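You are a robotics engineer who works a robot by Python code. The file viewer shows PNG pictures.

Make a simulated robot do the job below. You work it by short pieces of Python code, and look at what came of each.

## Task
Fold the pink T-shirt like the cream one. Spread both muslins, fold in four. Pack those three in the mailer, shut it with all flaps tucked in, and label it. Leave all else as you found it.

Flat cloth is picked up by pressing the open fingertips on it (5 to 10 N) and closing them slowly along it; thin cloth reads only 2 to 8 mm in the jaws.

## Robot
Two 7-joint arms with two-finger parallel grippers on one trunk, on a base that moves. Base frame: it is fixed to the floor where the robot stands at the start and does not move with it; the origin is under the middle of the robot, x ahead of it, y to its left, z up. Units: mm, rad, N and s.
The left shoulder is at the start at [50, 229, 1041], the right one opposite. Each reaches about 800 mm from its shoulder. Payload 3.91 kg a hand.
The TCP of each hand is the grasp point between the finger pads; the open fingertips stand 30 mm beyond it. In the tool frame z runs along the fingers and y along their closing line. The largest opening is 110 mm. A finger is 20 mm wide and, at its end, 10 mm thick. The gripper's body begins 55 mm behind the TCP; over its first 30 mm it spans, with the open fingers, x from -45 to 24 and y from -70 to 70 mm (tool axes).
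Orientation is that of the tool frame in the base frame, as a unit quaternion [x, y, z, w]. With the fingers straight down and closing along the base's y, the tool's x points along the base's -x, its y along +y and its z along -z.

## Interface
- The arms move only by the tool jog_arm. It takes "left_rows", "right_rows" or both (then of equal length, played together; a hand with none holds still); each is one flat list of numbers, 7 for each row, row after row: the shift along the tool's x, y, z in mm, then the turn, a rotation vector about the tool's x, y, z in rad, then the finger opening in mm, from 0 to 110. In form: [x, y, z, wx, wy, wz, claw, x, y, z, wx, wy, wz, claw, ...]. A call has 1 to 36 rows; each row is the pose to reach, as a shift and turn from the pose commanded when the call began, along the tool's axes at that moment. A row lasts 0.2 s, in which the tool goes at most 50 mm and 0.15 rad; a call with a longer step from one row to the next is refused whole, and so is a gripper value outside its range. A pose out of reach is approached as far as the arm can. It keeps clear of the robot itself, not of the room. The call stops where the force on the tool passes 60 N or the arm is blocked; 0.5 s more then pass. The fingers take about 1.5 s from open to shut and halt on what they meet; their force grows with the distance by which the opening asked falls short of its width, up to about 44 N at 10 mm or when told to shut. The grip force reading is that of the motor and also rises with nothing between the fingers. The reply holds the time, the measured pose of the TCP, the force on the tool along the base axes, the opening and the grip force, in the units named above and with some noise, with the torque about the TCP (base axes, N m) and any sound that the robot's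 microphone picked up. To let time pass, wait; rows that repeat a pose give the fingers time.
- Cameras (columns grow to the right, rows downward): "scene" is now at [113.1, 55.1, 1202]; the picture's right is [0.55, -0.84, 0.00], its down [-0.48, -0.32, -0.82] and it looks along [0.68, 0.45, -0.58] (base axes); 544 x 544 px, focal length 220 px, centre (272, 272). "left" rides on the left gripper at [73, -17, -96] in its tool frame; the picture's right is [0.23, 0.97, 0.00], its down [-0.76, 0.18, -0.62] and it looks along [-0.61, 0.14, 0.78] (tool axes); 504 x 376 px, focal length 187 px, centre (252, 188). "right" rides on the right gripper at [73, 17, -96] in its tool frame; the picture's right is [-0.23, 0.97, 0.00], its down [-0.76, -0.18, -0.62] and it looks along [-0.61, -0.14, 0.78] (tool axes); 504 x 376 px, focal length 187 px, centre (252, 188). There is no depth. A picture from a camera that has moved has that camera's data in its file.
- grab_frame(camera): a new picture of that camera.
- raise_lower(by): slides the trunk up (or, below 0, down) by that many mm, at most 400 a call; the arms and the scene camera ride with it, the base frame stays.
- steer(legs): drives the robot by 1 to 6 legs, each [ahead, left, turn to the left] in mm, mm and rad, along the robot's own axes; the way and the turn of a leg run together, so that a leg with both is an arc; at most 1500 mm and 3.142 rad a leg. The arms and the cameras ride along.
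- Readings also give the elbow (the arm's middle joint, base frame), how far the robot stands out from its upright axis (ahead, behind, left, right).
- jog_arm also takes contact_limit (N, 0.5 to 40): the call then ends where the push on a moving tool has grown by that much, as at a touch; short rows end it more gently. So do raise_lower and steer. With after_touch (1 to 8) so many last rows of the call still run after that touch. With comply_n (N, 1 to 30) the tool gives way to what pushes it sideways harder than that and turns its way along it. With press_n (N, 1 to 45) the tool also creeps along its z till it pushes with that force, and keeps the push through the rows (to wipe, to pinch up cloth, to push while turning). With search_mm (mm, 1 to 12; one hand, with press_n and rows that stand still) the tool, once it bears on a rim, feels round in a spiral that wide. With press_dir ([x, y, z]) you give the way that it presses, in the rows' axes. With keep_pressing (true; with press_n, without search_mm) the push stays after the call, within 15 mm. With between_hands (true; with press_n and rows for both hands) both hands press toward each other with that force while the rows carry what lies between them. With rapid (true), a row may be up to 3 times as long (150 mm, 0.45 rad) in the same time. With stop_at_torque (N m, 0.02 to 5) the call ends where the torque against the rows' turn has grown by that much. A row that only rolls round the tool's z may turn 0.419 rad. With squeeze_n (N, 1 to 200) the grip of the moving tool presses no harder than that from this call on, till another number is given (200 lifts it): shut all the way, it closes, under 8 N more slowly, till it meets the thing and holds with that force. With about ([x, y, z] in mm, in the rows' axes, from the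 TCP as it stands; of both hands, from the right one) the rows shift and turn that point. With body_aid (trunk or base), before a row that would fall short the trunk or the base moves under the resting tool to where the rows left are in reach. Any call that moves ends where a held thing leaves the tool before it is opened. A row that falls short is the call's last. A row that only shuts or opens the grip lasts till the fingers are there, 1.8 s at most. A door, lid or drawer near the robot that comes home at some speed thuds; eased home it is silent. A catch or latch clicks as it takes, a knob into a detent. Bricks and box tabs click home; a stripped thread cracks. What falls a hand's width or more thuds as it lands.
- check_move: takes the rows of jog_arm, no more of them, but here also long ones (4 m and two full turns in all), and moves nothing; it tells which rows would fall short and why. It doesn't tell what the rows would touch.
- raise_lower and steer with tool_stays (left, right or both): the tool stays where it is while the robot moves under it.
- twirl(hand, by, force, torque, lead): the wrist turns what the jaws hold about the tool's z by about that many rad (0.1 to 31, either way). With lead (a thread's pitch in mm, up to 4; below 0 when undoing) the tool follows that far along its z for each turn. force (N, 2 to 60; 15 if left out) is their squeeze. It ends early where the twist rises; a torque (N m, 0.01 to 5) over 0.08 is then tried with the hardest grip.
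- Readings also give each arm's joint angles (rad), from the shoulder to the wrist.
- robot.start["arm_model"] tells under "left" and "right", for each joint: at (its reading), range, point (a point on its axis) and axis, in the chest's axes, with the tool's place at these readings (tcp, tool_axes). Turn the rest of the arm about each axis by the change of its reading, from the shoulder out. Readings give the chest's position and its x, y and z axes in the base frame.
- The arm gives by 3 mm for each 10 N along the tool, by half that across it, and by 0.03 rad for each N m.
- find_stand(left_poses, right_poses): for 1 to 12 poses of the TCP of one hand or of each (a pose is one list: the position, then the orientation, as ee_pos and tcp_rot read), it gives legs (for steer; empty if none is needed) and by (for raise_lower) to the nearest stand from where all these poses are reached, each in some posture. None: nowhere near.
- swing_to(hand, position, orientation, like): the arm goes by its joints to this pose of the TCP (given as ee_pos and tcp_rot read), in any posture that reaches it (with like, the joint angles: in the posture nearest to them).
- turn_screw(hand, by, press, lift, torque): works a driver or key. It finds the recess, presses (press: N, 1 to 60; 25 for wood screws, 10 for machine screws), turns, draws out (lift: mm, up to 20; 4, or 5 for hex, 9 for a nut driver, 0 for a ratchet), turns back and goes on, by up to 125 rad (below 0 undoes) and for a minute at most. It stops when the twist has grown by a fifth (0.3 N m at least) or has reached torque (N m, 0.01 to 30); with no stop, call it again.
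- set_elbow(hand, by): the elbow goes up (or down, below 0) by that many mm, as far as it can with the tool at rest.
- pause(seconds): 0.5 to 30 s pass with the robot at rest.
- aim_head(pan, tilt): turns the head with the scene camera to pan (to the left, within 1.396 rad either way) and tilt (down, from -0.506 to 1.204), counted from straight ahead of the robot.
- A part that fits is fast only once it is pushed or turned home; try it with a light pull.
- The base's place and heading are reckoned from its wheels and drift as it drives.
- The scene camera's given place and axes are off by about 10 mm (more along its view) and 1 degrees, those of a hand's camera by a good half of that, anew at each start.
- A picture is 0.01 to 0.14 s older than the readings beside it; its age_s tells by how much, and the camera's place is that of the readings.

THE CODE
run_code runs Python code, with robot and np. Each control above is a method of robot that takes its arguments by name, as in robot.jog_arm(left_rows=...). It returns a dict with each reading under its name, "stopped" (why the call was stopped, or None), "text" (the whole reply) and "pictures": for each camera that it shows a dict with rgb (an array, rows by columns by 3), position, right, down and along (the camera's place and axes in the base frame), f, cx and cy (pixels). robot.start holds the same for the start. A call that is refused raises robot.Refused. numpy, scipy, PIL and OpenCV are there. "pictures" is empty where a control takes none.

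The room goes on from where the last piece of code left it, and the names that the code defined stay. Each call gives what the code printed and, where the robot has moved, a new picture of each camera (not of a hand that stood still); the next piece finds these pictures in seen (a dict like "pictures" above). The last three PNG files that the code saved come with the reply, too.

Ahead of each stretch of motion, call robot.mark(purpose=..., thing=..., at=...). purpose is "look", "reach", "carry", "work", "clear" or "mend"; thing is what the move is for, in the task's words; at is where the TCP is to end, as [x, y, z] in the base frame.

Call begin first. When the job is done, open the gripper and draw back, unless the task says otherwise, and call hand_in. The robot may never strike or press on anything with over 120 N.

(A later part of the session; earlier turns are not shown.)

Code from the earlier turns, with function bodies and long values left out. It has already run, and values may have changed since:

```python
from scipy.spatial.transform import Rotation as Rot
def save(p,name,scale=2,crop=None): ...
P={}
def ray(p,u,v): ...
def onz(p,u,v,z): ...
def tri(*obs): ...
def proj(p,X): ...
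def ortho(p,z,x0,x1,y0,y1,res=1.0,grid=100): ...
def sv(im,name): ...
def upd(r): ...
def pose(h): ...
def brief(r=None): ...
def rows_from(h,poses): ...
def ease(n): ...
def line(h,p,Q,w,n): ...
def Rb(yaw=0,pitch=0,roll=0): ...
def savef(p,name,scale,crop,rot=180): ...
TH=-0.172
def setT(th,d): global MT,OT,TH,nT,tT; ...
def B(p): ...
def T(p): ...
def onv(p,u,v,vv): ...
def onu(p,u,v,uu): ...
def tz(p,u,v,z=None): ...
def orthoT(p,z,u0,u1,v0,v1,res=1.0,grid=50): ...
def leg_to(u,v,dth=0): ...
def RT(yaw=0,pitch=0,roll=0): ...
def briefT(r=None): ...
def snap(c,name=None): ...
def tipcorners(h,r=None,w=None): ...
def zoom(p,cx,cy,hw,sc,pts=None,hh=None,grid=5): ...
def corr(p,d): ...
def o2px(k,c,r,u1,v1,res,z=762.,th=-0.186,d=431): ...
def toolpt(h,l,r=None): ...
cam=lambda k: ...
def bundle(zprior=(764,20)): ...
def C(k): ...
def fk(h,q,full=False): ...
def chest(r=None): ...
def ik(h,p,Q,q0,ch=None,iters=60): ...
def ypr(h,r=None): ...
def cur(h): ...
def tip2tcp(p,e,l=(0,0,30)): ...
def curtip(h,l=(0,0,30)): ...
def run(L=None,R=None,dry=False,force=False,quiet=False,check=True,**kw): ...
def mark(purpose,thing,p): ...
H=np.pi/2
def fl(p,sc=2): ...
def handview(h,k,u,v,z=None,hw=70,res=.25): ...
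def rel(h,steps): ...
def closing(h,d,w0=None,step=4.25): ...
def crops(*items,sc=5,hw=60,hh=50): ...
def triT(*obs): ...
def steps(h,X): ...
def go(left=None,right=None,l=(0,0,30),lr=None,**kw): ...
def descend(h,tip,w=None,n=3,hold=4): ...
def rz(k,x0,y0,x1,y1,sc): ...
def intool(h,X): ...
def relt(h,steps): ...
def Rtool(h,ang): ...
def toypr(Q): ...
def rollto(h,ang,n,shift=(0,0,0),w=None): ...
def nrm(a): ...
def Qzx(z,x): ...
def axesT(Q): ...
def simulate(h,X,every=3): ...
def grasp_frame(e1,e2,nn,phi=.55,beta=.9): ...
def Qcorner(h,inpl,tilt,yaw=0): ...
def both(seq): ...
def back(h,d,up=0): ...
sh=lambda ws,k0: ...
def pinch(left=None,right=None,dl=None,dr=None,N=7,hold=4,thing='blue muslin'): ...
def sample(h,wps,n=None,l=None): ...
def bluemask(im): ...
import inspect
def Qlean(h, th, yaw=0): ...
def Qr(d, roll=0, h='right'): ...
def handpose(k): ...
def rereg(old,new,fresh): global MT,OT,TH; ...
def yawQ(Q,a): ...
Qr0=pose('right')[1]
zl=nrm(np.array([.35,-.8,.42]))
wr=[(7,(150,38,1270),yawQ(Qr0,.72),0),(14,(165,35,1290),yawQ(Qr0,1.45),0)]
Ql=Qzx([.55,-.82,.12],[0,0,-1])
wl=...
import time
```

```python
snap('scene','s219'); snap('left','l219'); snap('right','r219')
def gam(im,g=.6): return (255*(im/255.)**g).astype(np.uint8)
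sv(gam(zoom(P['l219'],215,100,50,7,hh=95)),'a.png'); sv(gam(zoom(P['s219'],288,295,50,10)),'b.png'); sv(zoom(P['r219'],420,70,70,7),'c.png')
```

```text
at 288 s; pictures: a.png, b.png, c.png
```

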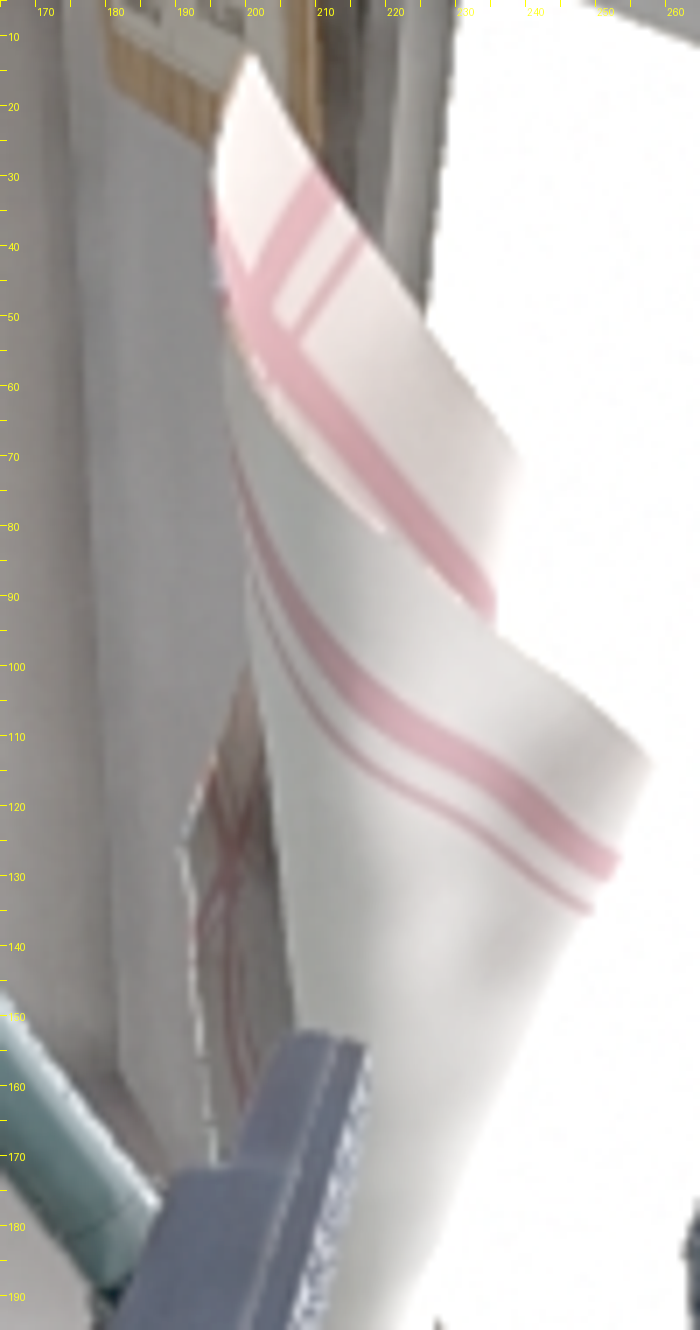

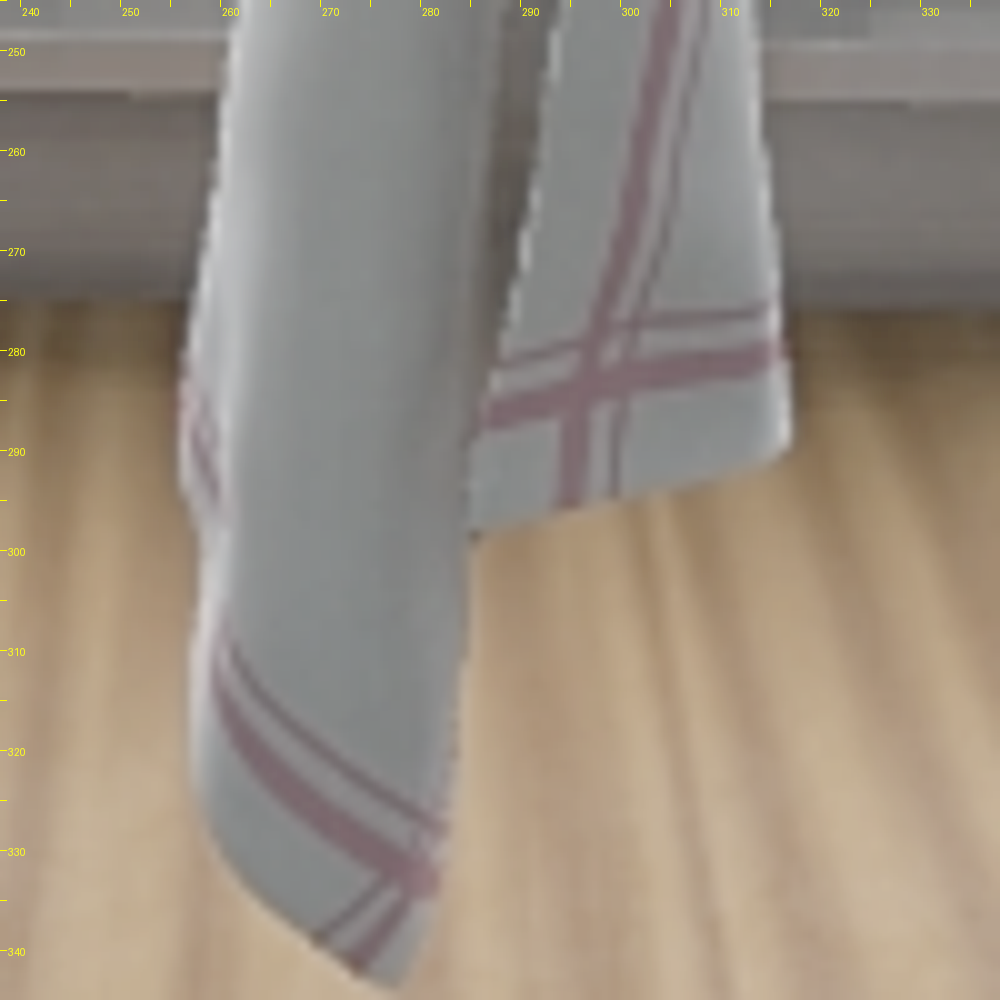

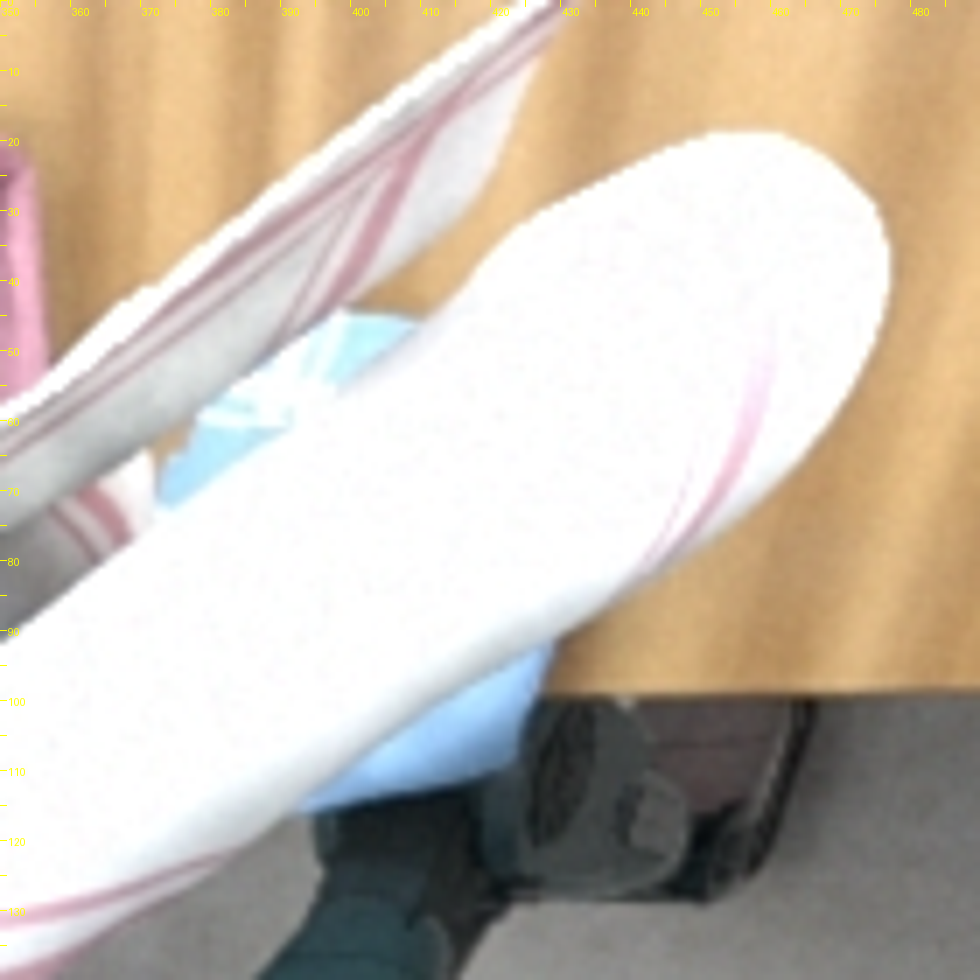

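```python
Bt,e=triT(('s219',284.5,299),('l219',190.5,126)); print('B',Bt,e)
X,e=triT(('s219',296.3,283.8),('l219',197.5,126)); print('cross',X,e)
b1,e=triT(('s219',295,296),('l219',194.5,114)); print('bottom stripe end',b1,e)
b2,e=triT(('s219',286.2,286.8),('l219',192.5,138)); print('side stripe end',b2,e)
Ct,e=triT(('s219',278,344),('l219',200.5,12.5)); print('C',Ct,e)
# silhouette of the middle fold from the left camera at B's height
for px in [(201,100),(203,120),(206,145)]:
    for vv in (40,60,80): print(px,vv,onv(C('l219'),*px,vv).round())
for px in [(284,300),(285,280),(258,300)]:
    for uu in (130,150,170): print(px,onu(C('s219'),*px,uu).round())
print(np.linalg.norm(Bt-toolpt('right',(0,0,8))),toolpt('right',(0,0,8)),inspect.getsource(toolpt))
```

```text
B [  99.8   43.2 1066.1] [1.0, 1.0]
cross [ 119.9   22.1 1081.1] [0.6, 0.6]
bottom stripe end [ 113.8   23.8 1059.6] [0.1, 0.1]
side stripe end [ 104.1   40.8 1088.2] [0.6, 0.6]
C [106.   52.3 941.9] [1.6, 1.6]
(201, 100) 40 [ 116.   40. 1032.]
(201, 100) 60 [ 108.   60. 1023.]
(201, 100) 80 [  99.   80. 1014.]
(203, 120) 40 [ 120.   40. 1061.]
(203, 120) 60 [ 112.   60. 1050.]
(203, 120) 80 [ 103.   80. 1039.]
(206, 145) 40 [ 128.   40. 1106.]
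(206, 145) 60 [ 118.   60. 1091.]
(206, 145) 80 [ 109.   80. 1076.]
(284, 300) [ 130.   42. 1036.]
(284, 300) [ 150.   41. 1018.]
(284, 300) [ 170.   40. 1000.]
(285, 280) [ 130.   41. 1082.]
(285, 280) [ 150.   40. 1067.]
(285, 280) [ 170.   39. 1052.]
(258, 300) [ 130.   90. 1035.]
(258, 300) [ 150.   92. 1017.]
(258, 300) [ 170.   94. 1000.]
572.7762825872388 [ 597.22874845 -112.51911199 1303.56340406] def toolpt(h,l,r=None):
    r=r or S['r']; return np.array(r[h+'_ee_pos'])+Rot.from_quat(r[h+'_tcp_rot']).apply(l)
at 288 s; pictures: none, as the robot has not moved
```

```python
eb=nrm(b1-Bt); es=nrm(b2-Bt); es=nrm(es-eb*(es@eb)); zf=np.cos(.45)*eb+np.sin(.45)*es; up_=-np.sin(.45)*eb+np.cos(.45)*es
Qf=Qzx(zf,-up_); nf=np.cross(eb,es)
tipB=Bt+25*zf+3*up_+1.5*nf; print(zf,nf,tipB)
mark('reach','white muslin',tipB-30*zf)
go([(3,(78,130,1045),Qf,30),(6,tipB-42*zf,Qf,22)])
snap('scene','s220'); snap('left','l220')
sv(gam(zoom(P['l220'],240,130,60,8)),'a.png'); sv(gam(zoom(P['s220'],280,295,40,12)),'b.png')
```

```text
[ 0.60745681 -0.7732513   0.18187539] [-0.79330608 -0.6022906   0.08894655] [ 113.67416964   23.56022373 1073.71817596]
t 289.5 stopped: None | base [-305.   59.] 0.008 chest z 1141.3
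  left [  69.    78.6 1061. ] ypr [ 1.768  1.36  -2.685] F [-2.7  0.   2.3] w 21.7 g 0.1 elb [-126.  509.  962.] q [ 0.59  0.83 -1.08  2.44  2.61  0.44 -1.67]
  right [ 163.6   11.4 1308.5] ypr [ 3.063  0.033 -0.905] F [-0.3 -0.3 -0.1] w 1.9 g 44.0 elb [  22. -301. 1212.] q [ 1.78  0.51 -0.9   1.38  2.06 -1.53 -1.9 ]
at 289 s; pictures: scene, left, a.png, b.png
```

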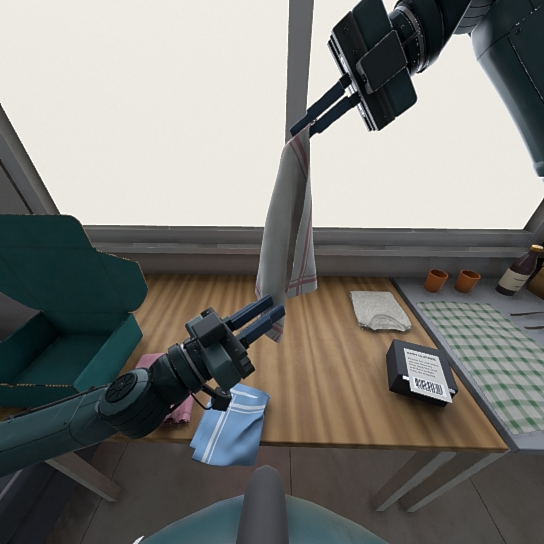

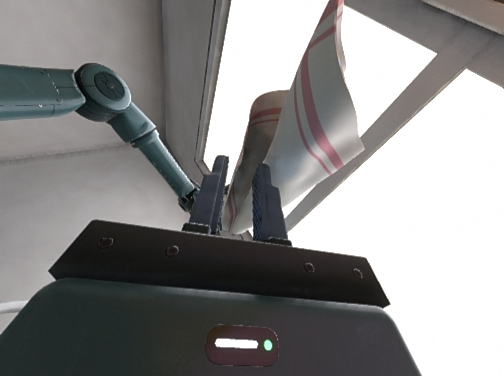

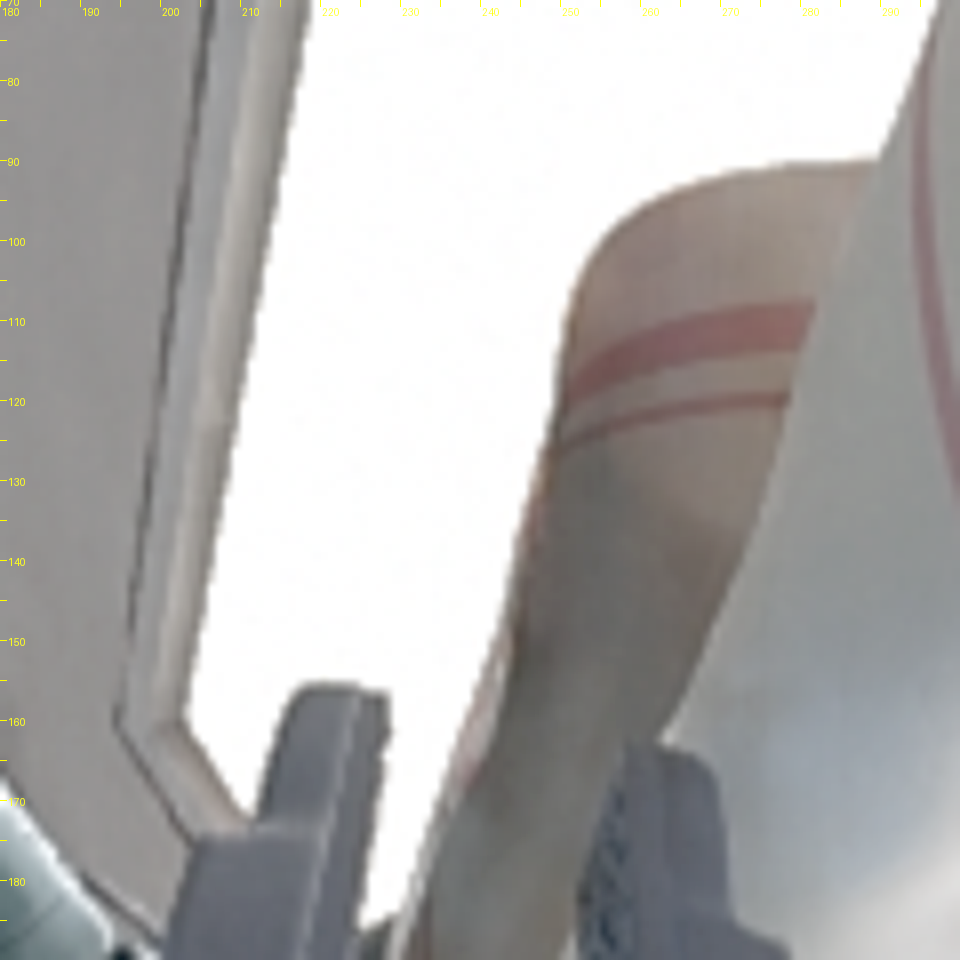

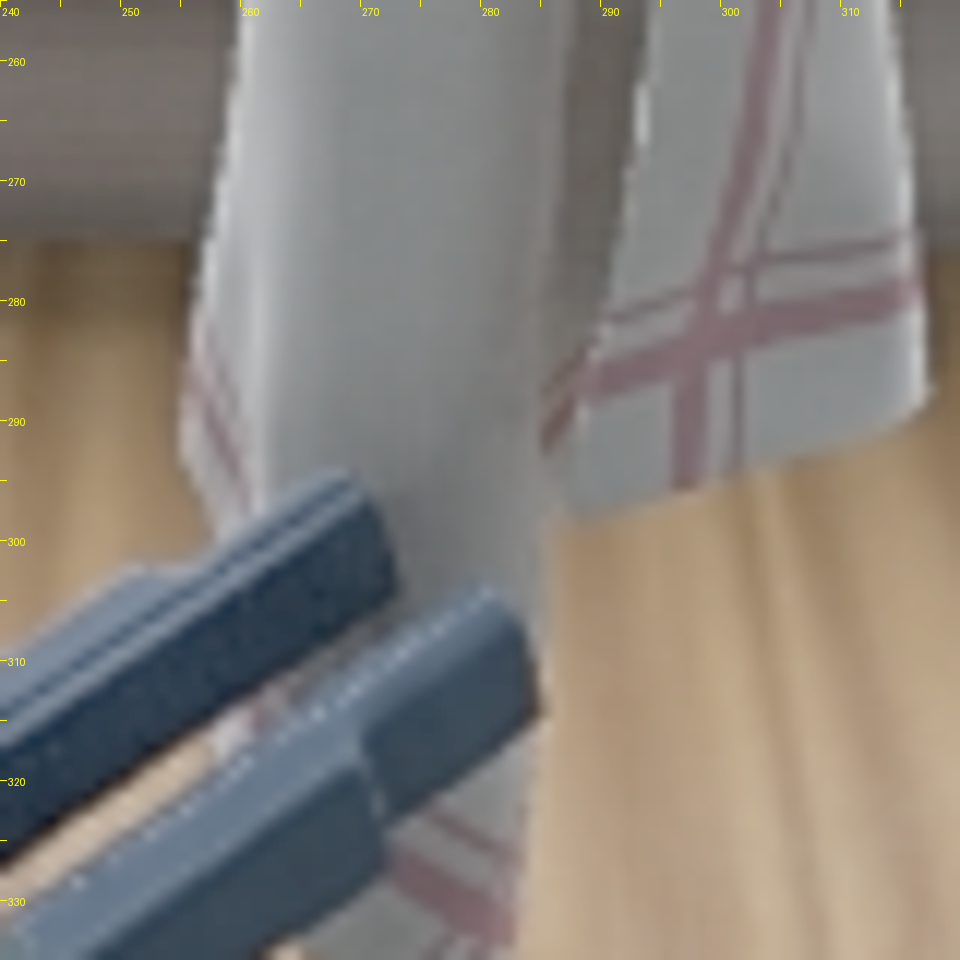

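```python
B2,e=triT(('s220',287,298.3),('l220',243.5,148)); print(B2,e); print(intool('left',B2))
p_,Q_=pose('left')
for l in [(0,0,45),(0,0,50),(0,0,55),(5,0,50),(0,3,50),(-20,0,50),(0,0,90)]: print(l,proj(C('l220'),p_+Q_.apply(l)).round(1))
```

```text
[ 101.4   36.9 1064.1] [1.7, 1.7]
[ 6.9  0.5 52.5]
(0, 0, 45) [242.3 160.3]
(0, 0, 50) [242.5 157.5]
(0, 0, 55) [242.6 154.8]
(5, 0, 50) [243.6 152.6]
(0, 3, 50) [245.7 158.1]
(-20, 0, 50) [238.3 175.4]
(0, 0, 90) [243.7 139. ]
at 289 s; pictures: none, as the robot has not moved
```

```python
mark('reach','white muslin',cur('left')+45*zf)
run(relt('left',[((1,0,12),22),((2,0,30),22),((3,.3,42),18),((3,.5,45),9),((3,.5,46.5),0),((3,.5,46.5),0)]))
snap('scene','s221'); snap('left','l221')
sv(gam(zoom(P['l221'],240,150,60,8)),'a.png'); sv(gam(zoom(P['s221'],285,290,40,12)),'b.png')
```

```text
t 290.8 stopped: None | base [-305.   59.] 0.008 chest z 1140.7
  left [  98.6   43.1 1066.6] ypr [ 1.77   1.358 -2.687] F [-3.  -0.   2.2] w 1.9 g 44.0 elb [-76. 478. 970.] q [ 0.79  0.7  -1.21  2.32  2.62  0.5  -1.63]
  right [ 163.7   11.3 1308.4] ypr [ 3.063  0.033 -0.905] F [-0.2 -0.6 -0.3] w 1.9 g 44.3 elb [  22. -300. 1212.] q [ 1.78  0.5  -0.9   1.37  2.06 -1.54 -1.9 ]
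at 291 s; pictures: scene, left, a.png, b.png
```

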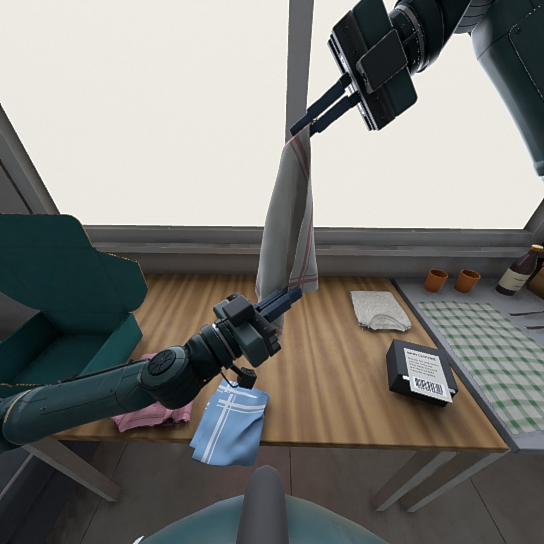

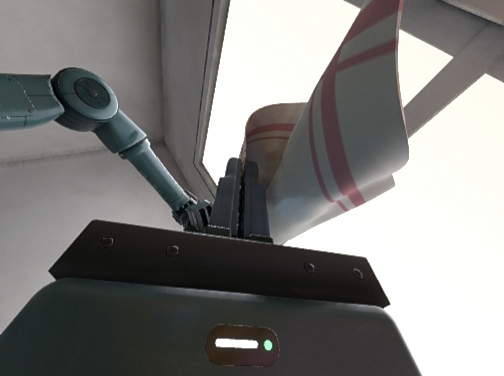

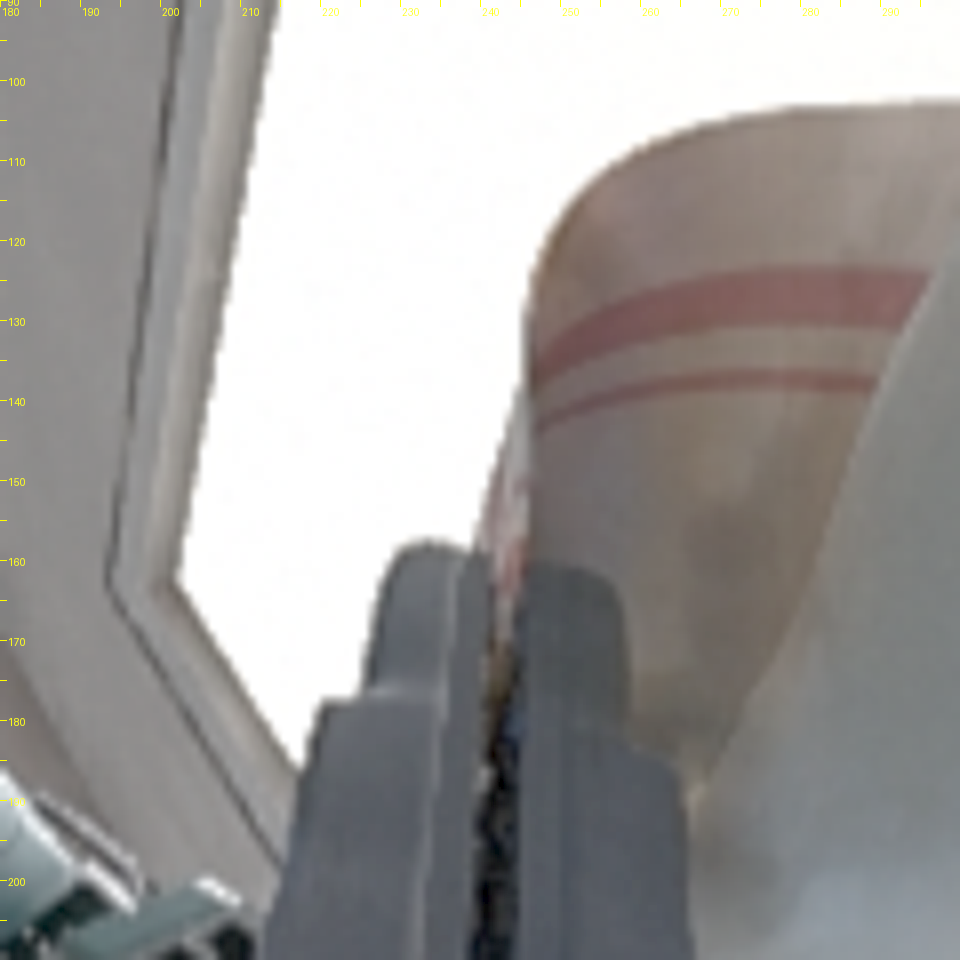

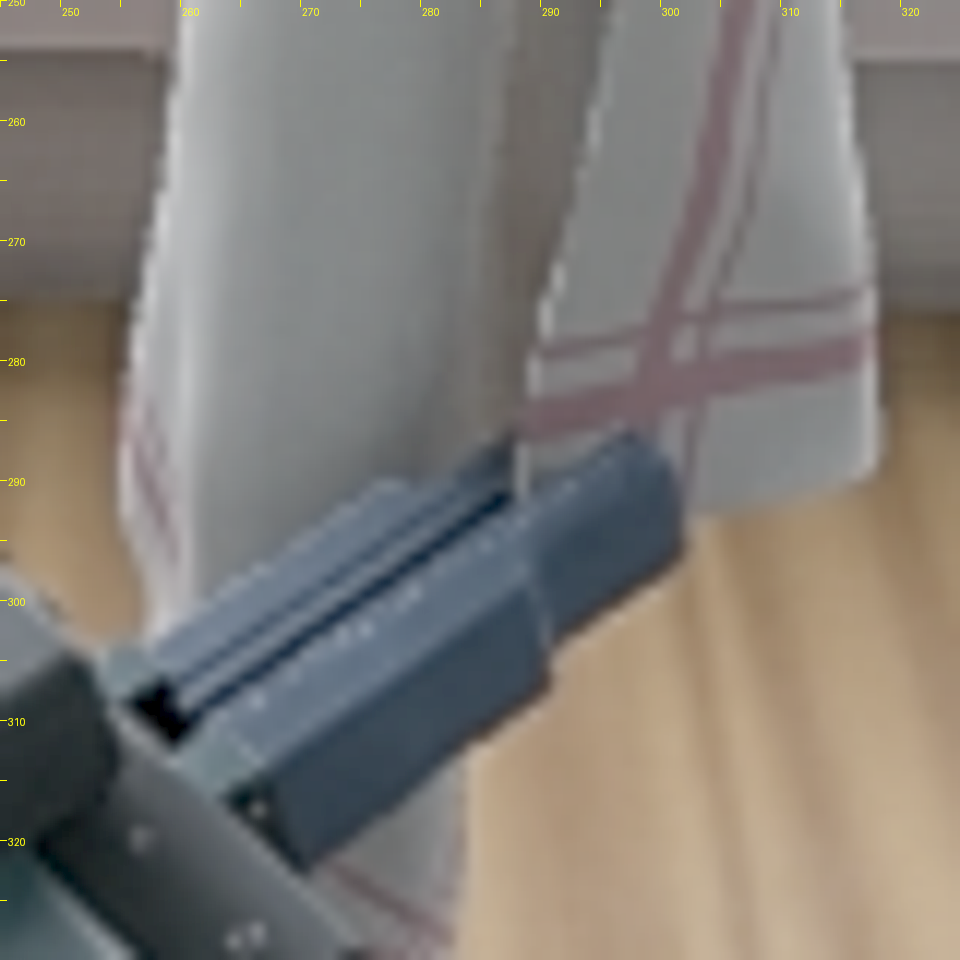

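```python
print(curtip('left'),curtip('right'))
vc=72
QL=Qcorner('left',.48,.8); QR=Qcorner('right',.48,.8)
def slerpQ(a,b,t): return a*Rot.from_rotvec((a.inv()*b).as_rotvec()*t)
Ql0=pose('left')[1]; Qr0=pose('right')[1]
wl=[(5,(150,110,1065),Qzx([.55,-.83,-.1],[0,0,-1]),0),(10,(230,178,1060),Qzx([.55,-.72,-.42],[.1,.45,-.85]),0),(17,(350,vc+121,1045),QL,0)]
wr=[(5,(195,15,1245),slerpQ(Qr0,QR,.27),0),(10,(255,-20,1160),slerpQ(Qr0,QR,.6),0),(17,(350,vc-121,1045),QR,0)]
go(wl,wr,dry=True)
L=sample('left',wl,l=(0,0,30)); R=sample('right',wr,l=(0,0,30))
print([round(np.linalg.norm((a[0]+a[1].apply([0,0,30]))-(b[0]+b[1].apply([0,0,30])))) for a,b in zip(L,R)])
simulate('left',L,every=2); simulate('right',R,every=4)
```

```text
[ 116.71218132   19.91819351 1072.3012196 ] [ 164.92740982   34.92307947 1289.88776523]
left max step 25.7 0.134
right max step 27.8 0.088
every row is in reach
[221, 215, 210, 208, 208, 209, 211, 215, 220, 223, 224, 226, 229, 233, 237, 241, 242]
l 2 tcp [ 106.   68. 1067.] err 0 0.0 q [ 0.88  0.83 -1.23  2.33  2.75  0.43 -1.63] elb [ -81.  509. 1005.] wr [  -5.  220. 1044.]
l 4 tcp [ 124.  116. 1067.] err 0 0.0 q [ 1.33  1.05 -1.57  2.31  2.76  0.28 -1.38] elb [ -93.  552. 1100.] wr [  18.  274. 1073.]
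l 6 tcp [ 145.  151. 1069.] err 0 0.0 q [ 1.77  1.11 -1.95  2.25  2.76  0.14 -1.27] elb [-106.  561. 1164.] wr [  41.  307. 1100.]
l 8 tcp [ 178.  182. 1071.] err 0 0.0 q [ 2.11  1.05 -2.25  2.12  2.76 -0.01 -1.27] elb [-108.  553. 1217.] wr [  74.  330. 1129.]
l 10 tcp [ 213.  200. 1073.] err 0 0.0 q [ 2.26  0.92 -2.4   1.98  2.73 -0.11 -1.29] elb [ -96.  531. 1255.] wr [ 109.  337. 1153.]
l 12 tcp [ 254.  204. 1071.] err 0 0.0 q [ 2.3   0.76 -2.46  1.83  2.67 -0.16 -1.32] elb [ -73.  498. 1283.] wr [ 146.  326. 1169.]
l 14 tcp [ 297.  206. 1068.] err 0 0.0 q [ 2.26  0.63 -2.47  1.66  2.46 -0.21 -1.27] elb [ -48.  464. 1294.] wr [ 183.  309. 1179.]
l 16 tcp [ 326.  207. 1064.] err 0 0.0 q [ 2.23  0.54 -2.47  1.55  2.32 -0.24 -1.26] elb [ -32.  441. 1294.] wr [ 207.  297. 1181.]
l 17 tcp [ 331.  207. 1064.] err 0 0.0 q [ 2.22  0.53 -2.47  1.53  2.3  -0.24 -1.27] elb [ -29.  438. 1294.] wr [ 210.  295. 1181.]
r 4 tcp [ 181.   -3. 1275.] err 0 0.0 q [ 1.72  0.62 -0.94  1.53  1.96 -1.39 -1.7 ] elb [  10. -331. 1190.] wr [ 146. -151. 1389.]
r 8 tcp [ 218.  -28. 1214.] err 0 0.0 q [ 1.61  0.74 -1.02  1.67  1.78 -1.21 -1.46] elb [  -8. -362. 1162.] wr [ 148. -165. 1326.]
r 12 tcp [ 271.  -49. 1138.] err 0 0.0 q [ 1.51  0.78 -1.13  1.69  1.53 -1.04 -1.19] elb [ -14. -370. 1135.] wr [ 171. -165. 1251.]
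r 16 tcp [ 327.  -62. 1068.] err 0 0.0 q [ 1.43  0.72 -1.23  1.57  1.27 -0.93 -0.92] elb [  -3. -354. 1113.] wr [ 207. -152. 1185.]
r 17 tcp [ 331.  -63. 1064.] err 0 0.0 q [ 1.43  0.71 -1.23  1.56  1.26 -0.93 -0.9 ] elb [  -2. -352. 1112.] wr [ 210. -151. 1181.]
at 291 s; pictures: scene
```

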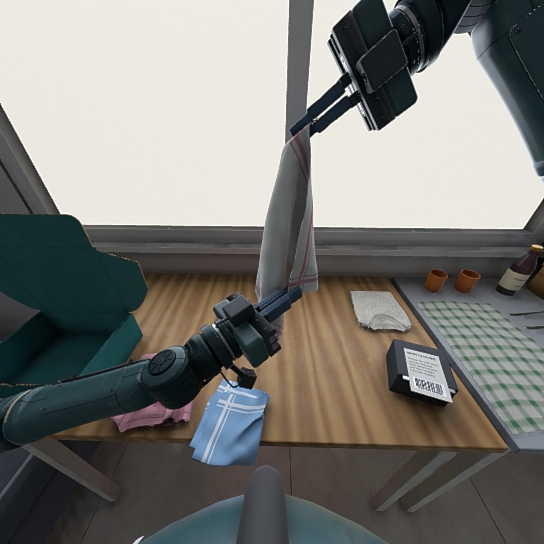

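```python
vc=65
QL=Qcorner('left',.48,.75); QR=Qcorner('right',.48,.75)
wl=[(4,(108,115,1050),Qzx([.52,-.85,.05],[0,0,-1]),0),(8,(125,175,1035),Qzx([.38,-.8,-.46],[0,.45,-.85]),0),(12,(200,vc+121,1040),Qcorner('left',.55,.55),0),(18,(365,vc+121,1040),QL,0)]
wr=[(4,(160,30,1245),slerpQ(Qr0,QR,.25),0),(8,(160,-5,1160),slerpQ(Qr0,QR,.55),0),(12,(210,vc-116,1070),slerpQ(Qr0,QR,.85),0),(18,(365,vc-121,1040),QR,0)]
go(wl,wr,dry=True)
L=sample('left',wl,l=(0,0,30)); R=sample('right',wr,l=(0,0,30))
print([round(np.linalg.norm((a[0]+a[1].apply([0,0,30]))-(b[0]+b[1].apply([0,0,30])))) for a,b in zip(L,R)])
simulate('left',L,every=2); simulate('right',R,every=4)
```

```text
left max step 25.6 0.144
right max step 25.3 0.073
every row is in reach
[221, 219, 218, 219, 218, 219, 221, 222, 222, 227, 235, 239, 240, 240, 241, 241, 242, 242]
l 2 tcp [  95.   82. 1059.] err 0 0.0 q [ 0.76  0.88 -1.16  2.36  2.62  0.36 -1.57] elb [-106.  519.  992.] wr [ -14.  235. 1031.]
l 4 tcp [  92.  141. 1048.] err 0 0.0 q [ 0.71  1.13 -1.05  2.36  2.62  0.1  -1.49] elb [-154.  564. 1035.] wr [  -7.  302. 1039.]
l 6 tcp [ 100.  178. 1046.] err 0 0.0 q [ 1.49  1.3  -1.72  2.31  2.6  -0.1  -1.29] elb [-159.  585. 1130.] wr [  16.  345. 1081.]
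l 8 tcp [ 114.  199. 1049.] err 0 0.0 q [ 2.09  1.23 -2.17  2.24  2.16 -0.34 -0.78] elb [-149.  578. 1191.] wr [  41.  351. 1136.]
l 10 tcp [ 143.  202. 1057.] err 0 0.0 q [ 2.27  1.04 -2.25  2.15  1.94 -0.5  -0.67] elb [-121.  552. 1241.] wr [  67.  324. 1181.]
l 12 tcp [ 187.  202. 1062.] err 0 0.0 q [ 2.27  0.88 -2.24  2.    1.86 -0.57 -0.77] elb [ -91.  522. 1266.] wr [ 102.  301. 1200.]
l 14 tcp [ 247.  201. 1061.] err 0 0.0 q [ 2.17  0.78 -2.19  1.8   1.89 -0.54 -0.9 ] elb [ -59.  499. 1262.] wr [ 153.  296. 1196.]
l 16 tcp [ 315.  200. 1060.] err 0 0.0 q [ 2.05  0.66 -2.14  1.55  1.92 -0.5  -1.02] elb [ -26.  470. 1249.] wr [ 207.  290. 1188.]
l 18 tcp [ 347.  200. 1059.] err 0 0.0 q [ 1.99  0.6  -2.11  1.42  1.94 -0.49 -1.08] elb [ -11.  455. 1239.] wr [ 232.  288. 1183.]
r 4 tcp [ 154.    7. 1263.] err 0 0.0 q [ 1.71  0.66 -0.95  1.69  1.93 -1.33 -1.54] elb [   2. -343. 1187.] wr [ 113. -139. 1378.]
r 8 tcp [ 148.  -26. 1178.] err 0 0.0 q [ 1.58  0.9  -1.04  2.03  1.69 -1.13 -1.13] elb [ -40. -397. 1153.] wr [  72. -156. 1293.]
r 12 tcp [ 193.  -67. 1089.] err 0 0.0 q [ 1.43  1.   -1.17  2.07  1.37 -1.01 -0.83] elb [ -64. -416. 1123.] wr [  89. -172. 1209.]
r 16 tcp [ 314.  -70. 1063.] err 0 0.0 q [ 1.43  0.75 -1.22  1.6   1.32 -0.97 -0.93] elb [  -9. -362. 1113.] wr [ 201. -160. 1186.]
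r 18 tcp [ 347.  -70. 1059.] err 0 0.0 q [ 1.44  0.67 -1.23  1.45  1.34 -0.95 -0.99] elb [   5. -343. 1113.] wr [ 232. -158. 1183.]
at 291 s; pictures: scene
```

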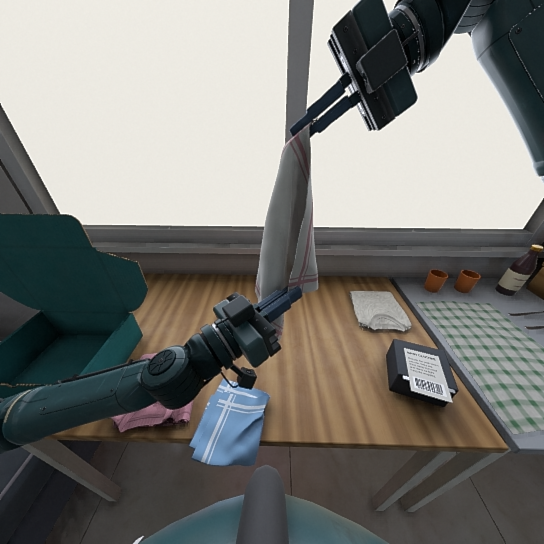

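```python
wl=[(4,(112,115,1062),Qzx([.52,-.85,.05],[0,0,-1]),0),(8,(135,175,1055),Qzx([.38,-.8,-.46],[0,.45,-.85]),0),(12,(215,vc+121,1055),Qcorner('left',.55,.58),0),(18,(375,vc+121,1042),QL,0)]
wr=[(4,(165,30,1255),slerpQ(Qr0,QR,.25),0),(8,(170,-5,1180),slerpQ(Qr0,QR,.55),0),(12,(225,vc-116,1085),slerpQ(Qr0,QR,.85),0),(18,(375,vc-121,1042),QR,0)]
mark('work','white muslin',(357,vc,1061))
go(wl,wr)
time.sleep(.8)
snap('scene','s222'); snap('left','l222'); snap('right','r222')
sv(zoom(P['s222'],272,280,100,5),'a.png')
```

```text
t 296.7 stopped: None | base [-305.   59.] 0.008 chest z 1141.2
  left [ 356.   200.4 1061.2] ypr [-1.907  0.345  0.803] F [-1.  -0.4  1.2] w 1.9 g 44.1 elb [  -5.  457. 1217.] q [ 1.89  0.62 -1.95  1.36  1.85 -0.59 -1.09]
  right [ 356.7  -69.6 1061.9] ypr [ 1.916  0.345 -0.815] F [-0.2  0.2 -0.6] w 1.9 g 43.6 elb [   9. -338. 1117.] q [ 1.45  0.65 -1.24  1.4   1.36 -0.94 -1.03]
at 298 s; pictures: scene, right, left, a.png
```

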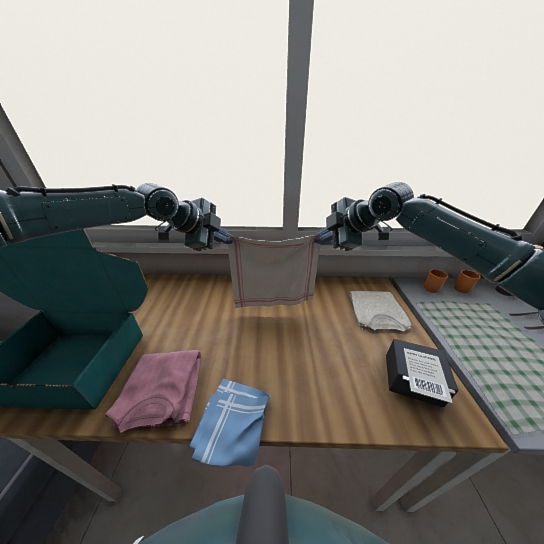

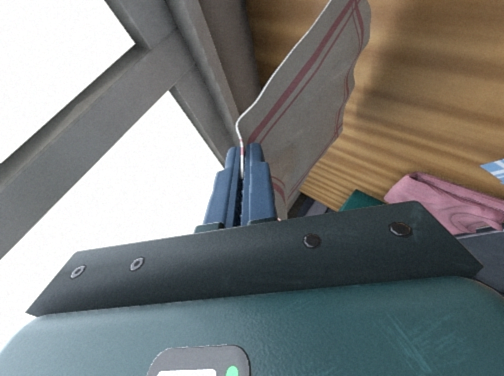

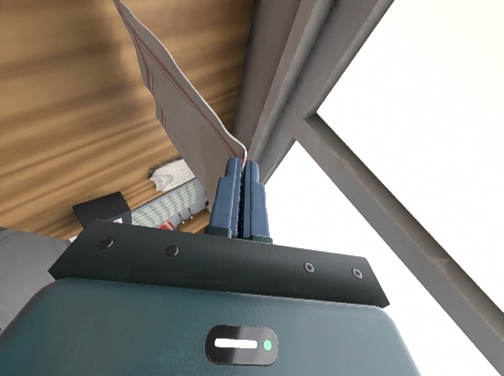

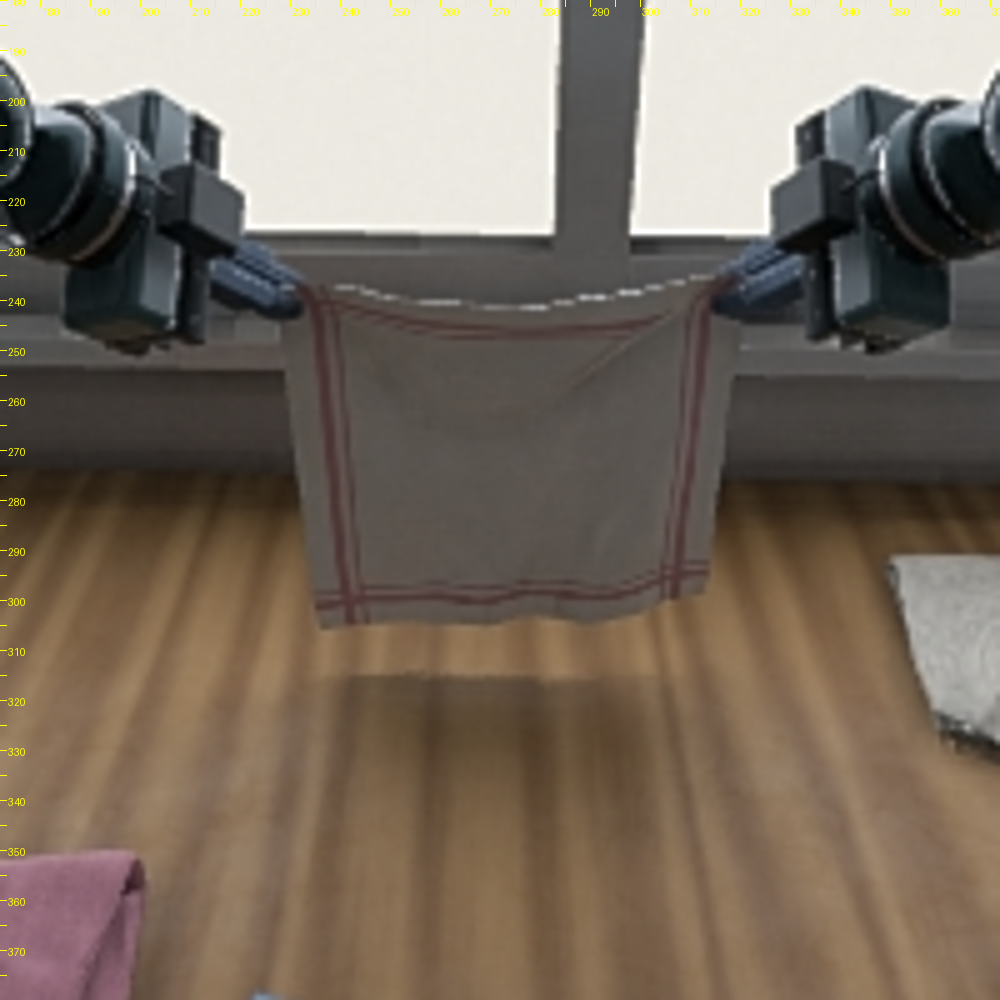

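```python
path=[(3,412,1030,.75,121),(5.5,402,1000,.72,121),(9,345,930,.66,122),(13,262,850,.58,123),(16,200,797,.52,124),(19,169,777,.5,125)]
wl=[(k,(u,vc+d,z),Qcorner('left',.48,t),0) for k,u,z,t,d in path]
wr=[(k,(u,vc-d,z),Qcorner('right',.48,t),0) for k,u,z,t,d in path]
mark('work','white muslin',(156,vc,800))
go(wl,wr)
snap('scene','s223'); snap('left','l223'); snap('right','r223')
sv(orthoT(C('s223'),760,80,480,-140,280,.5,50),'a.png')
```

```text
t 302.3 stopped: None | base [-305.   59.] 0.008 chest z 1140.6
  left [157.1 203.3 800. ] ypr [-1.819  0.411  0.559] F [-0.9 -3.4  1. ] w 1.9 g 43.8 elb [ -49.  518. 1099.] q [ 1.42  0.87 -2.04  1.92  0.76 -0.46 -0.18]
  right [154.8 -74.  800.8] ypr [ 1.813  0.415 -0.544] F [-0.1  2.8 -0.2] w 1.9 g 44.3 elb [ -89. -404. 1019.] q [ 0.9   0.94 -1.4   1.94  0.87 -0.72 -0.56]
at 302 s; pictures: scene, right, left, a.png
```

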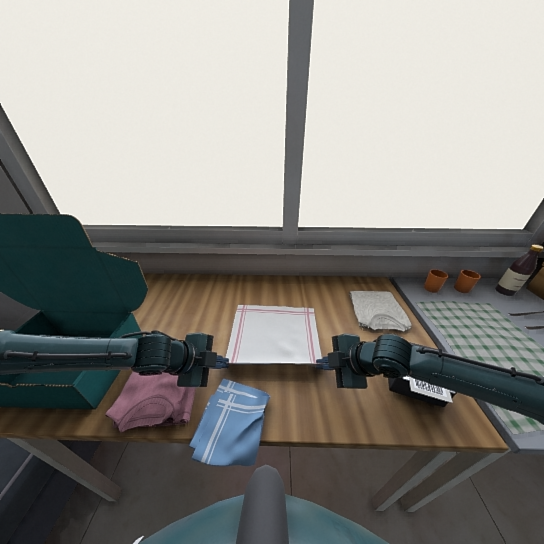

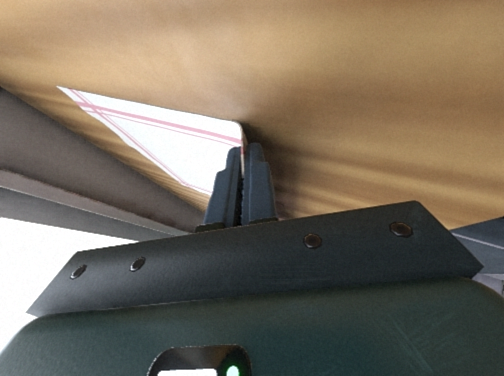

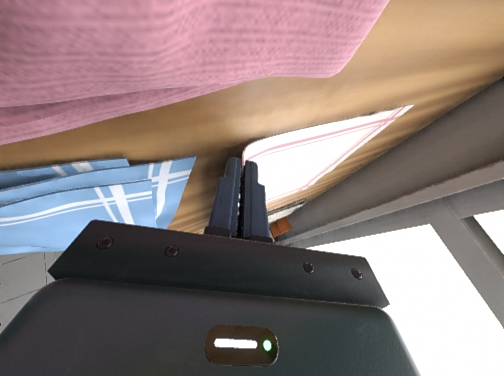

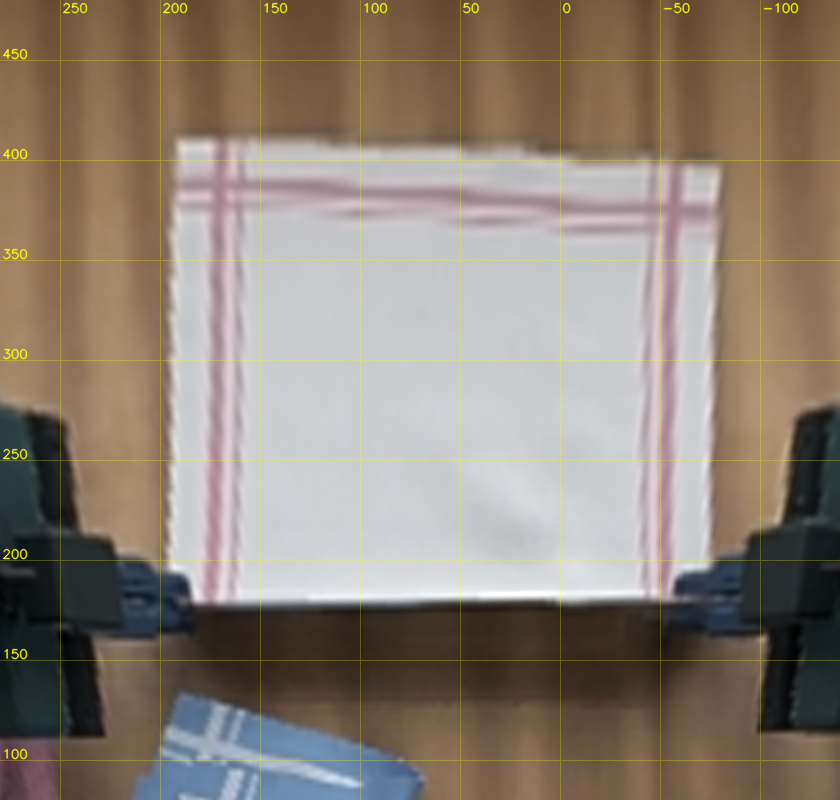

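```python
def rel_path(h,sg):
    Q=Qcorner(h,.48,.5); t=curtip(h)
    return [(1.5,t+[-4,-2*sg,0],Q,14),(3.5,t+[-14,1*sg,3],Q,34),(6,t+[-34,14*sg,30],Q,46),(9,t+[0,10*sg,62],Qcorner(h,.25,.25),50),(13,((272,174,812) if h=='left' else (268,-55,812)),RT(-sg*H,0.05,0),50)]
mark('clear','white muslin',(270,vc,842))
go(rel_path('left',1),rel_path('right',-1))
snap('scene','s224'); snap('left','l224'); snap('right','r224')
sv(orthoT(C('s224'),760,80,480,-140,280,.5,50),'a.png')
sv(np.hstack([orthoT(C('l224'),760,90,450,60,260,.4,20),orthoT(C('r224'),760,90,450,-140,60,.4,20)]),'b.png')
```

```text
t 305.5 stopped: None | base [-305.   59.] 0.008 chest z 1140.3
  left [271.7 176.5 841.7] ypr [-1.568  0.051 -0.008] F [-0.6 -0.   0.4] w 49.8 g 0.1 elb [  48.  357. 1131.] q [ 1.57  0.27 -1.98  1.04  1.83 -1.19 -0.87]
  right [267.9 -57.4 842.9] ypr [ 1.57   0.049 -0.003] F [-0.5 -0.  -0.4] w 49.8 g 0.0 elb [  36. -257. 1059.] q [ 1.28  0.37 -1.41  1.12  1.34 -1.46 -0.82]
at 306 s; pictures: scene, right, left, a.png, b.png
```

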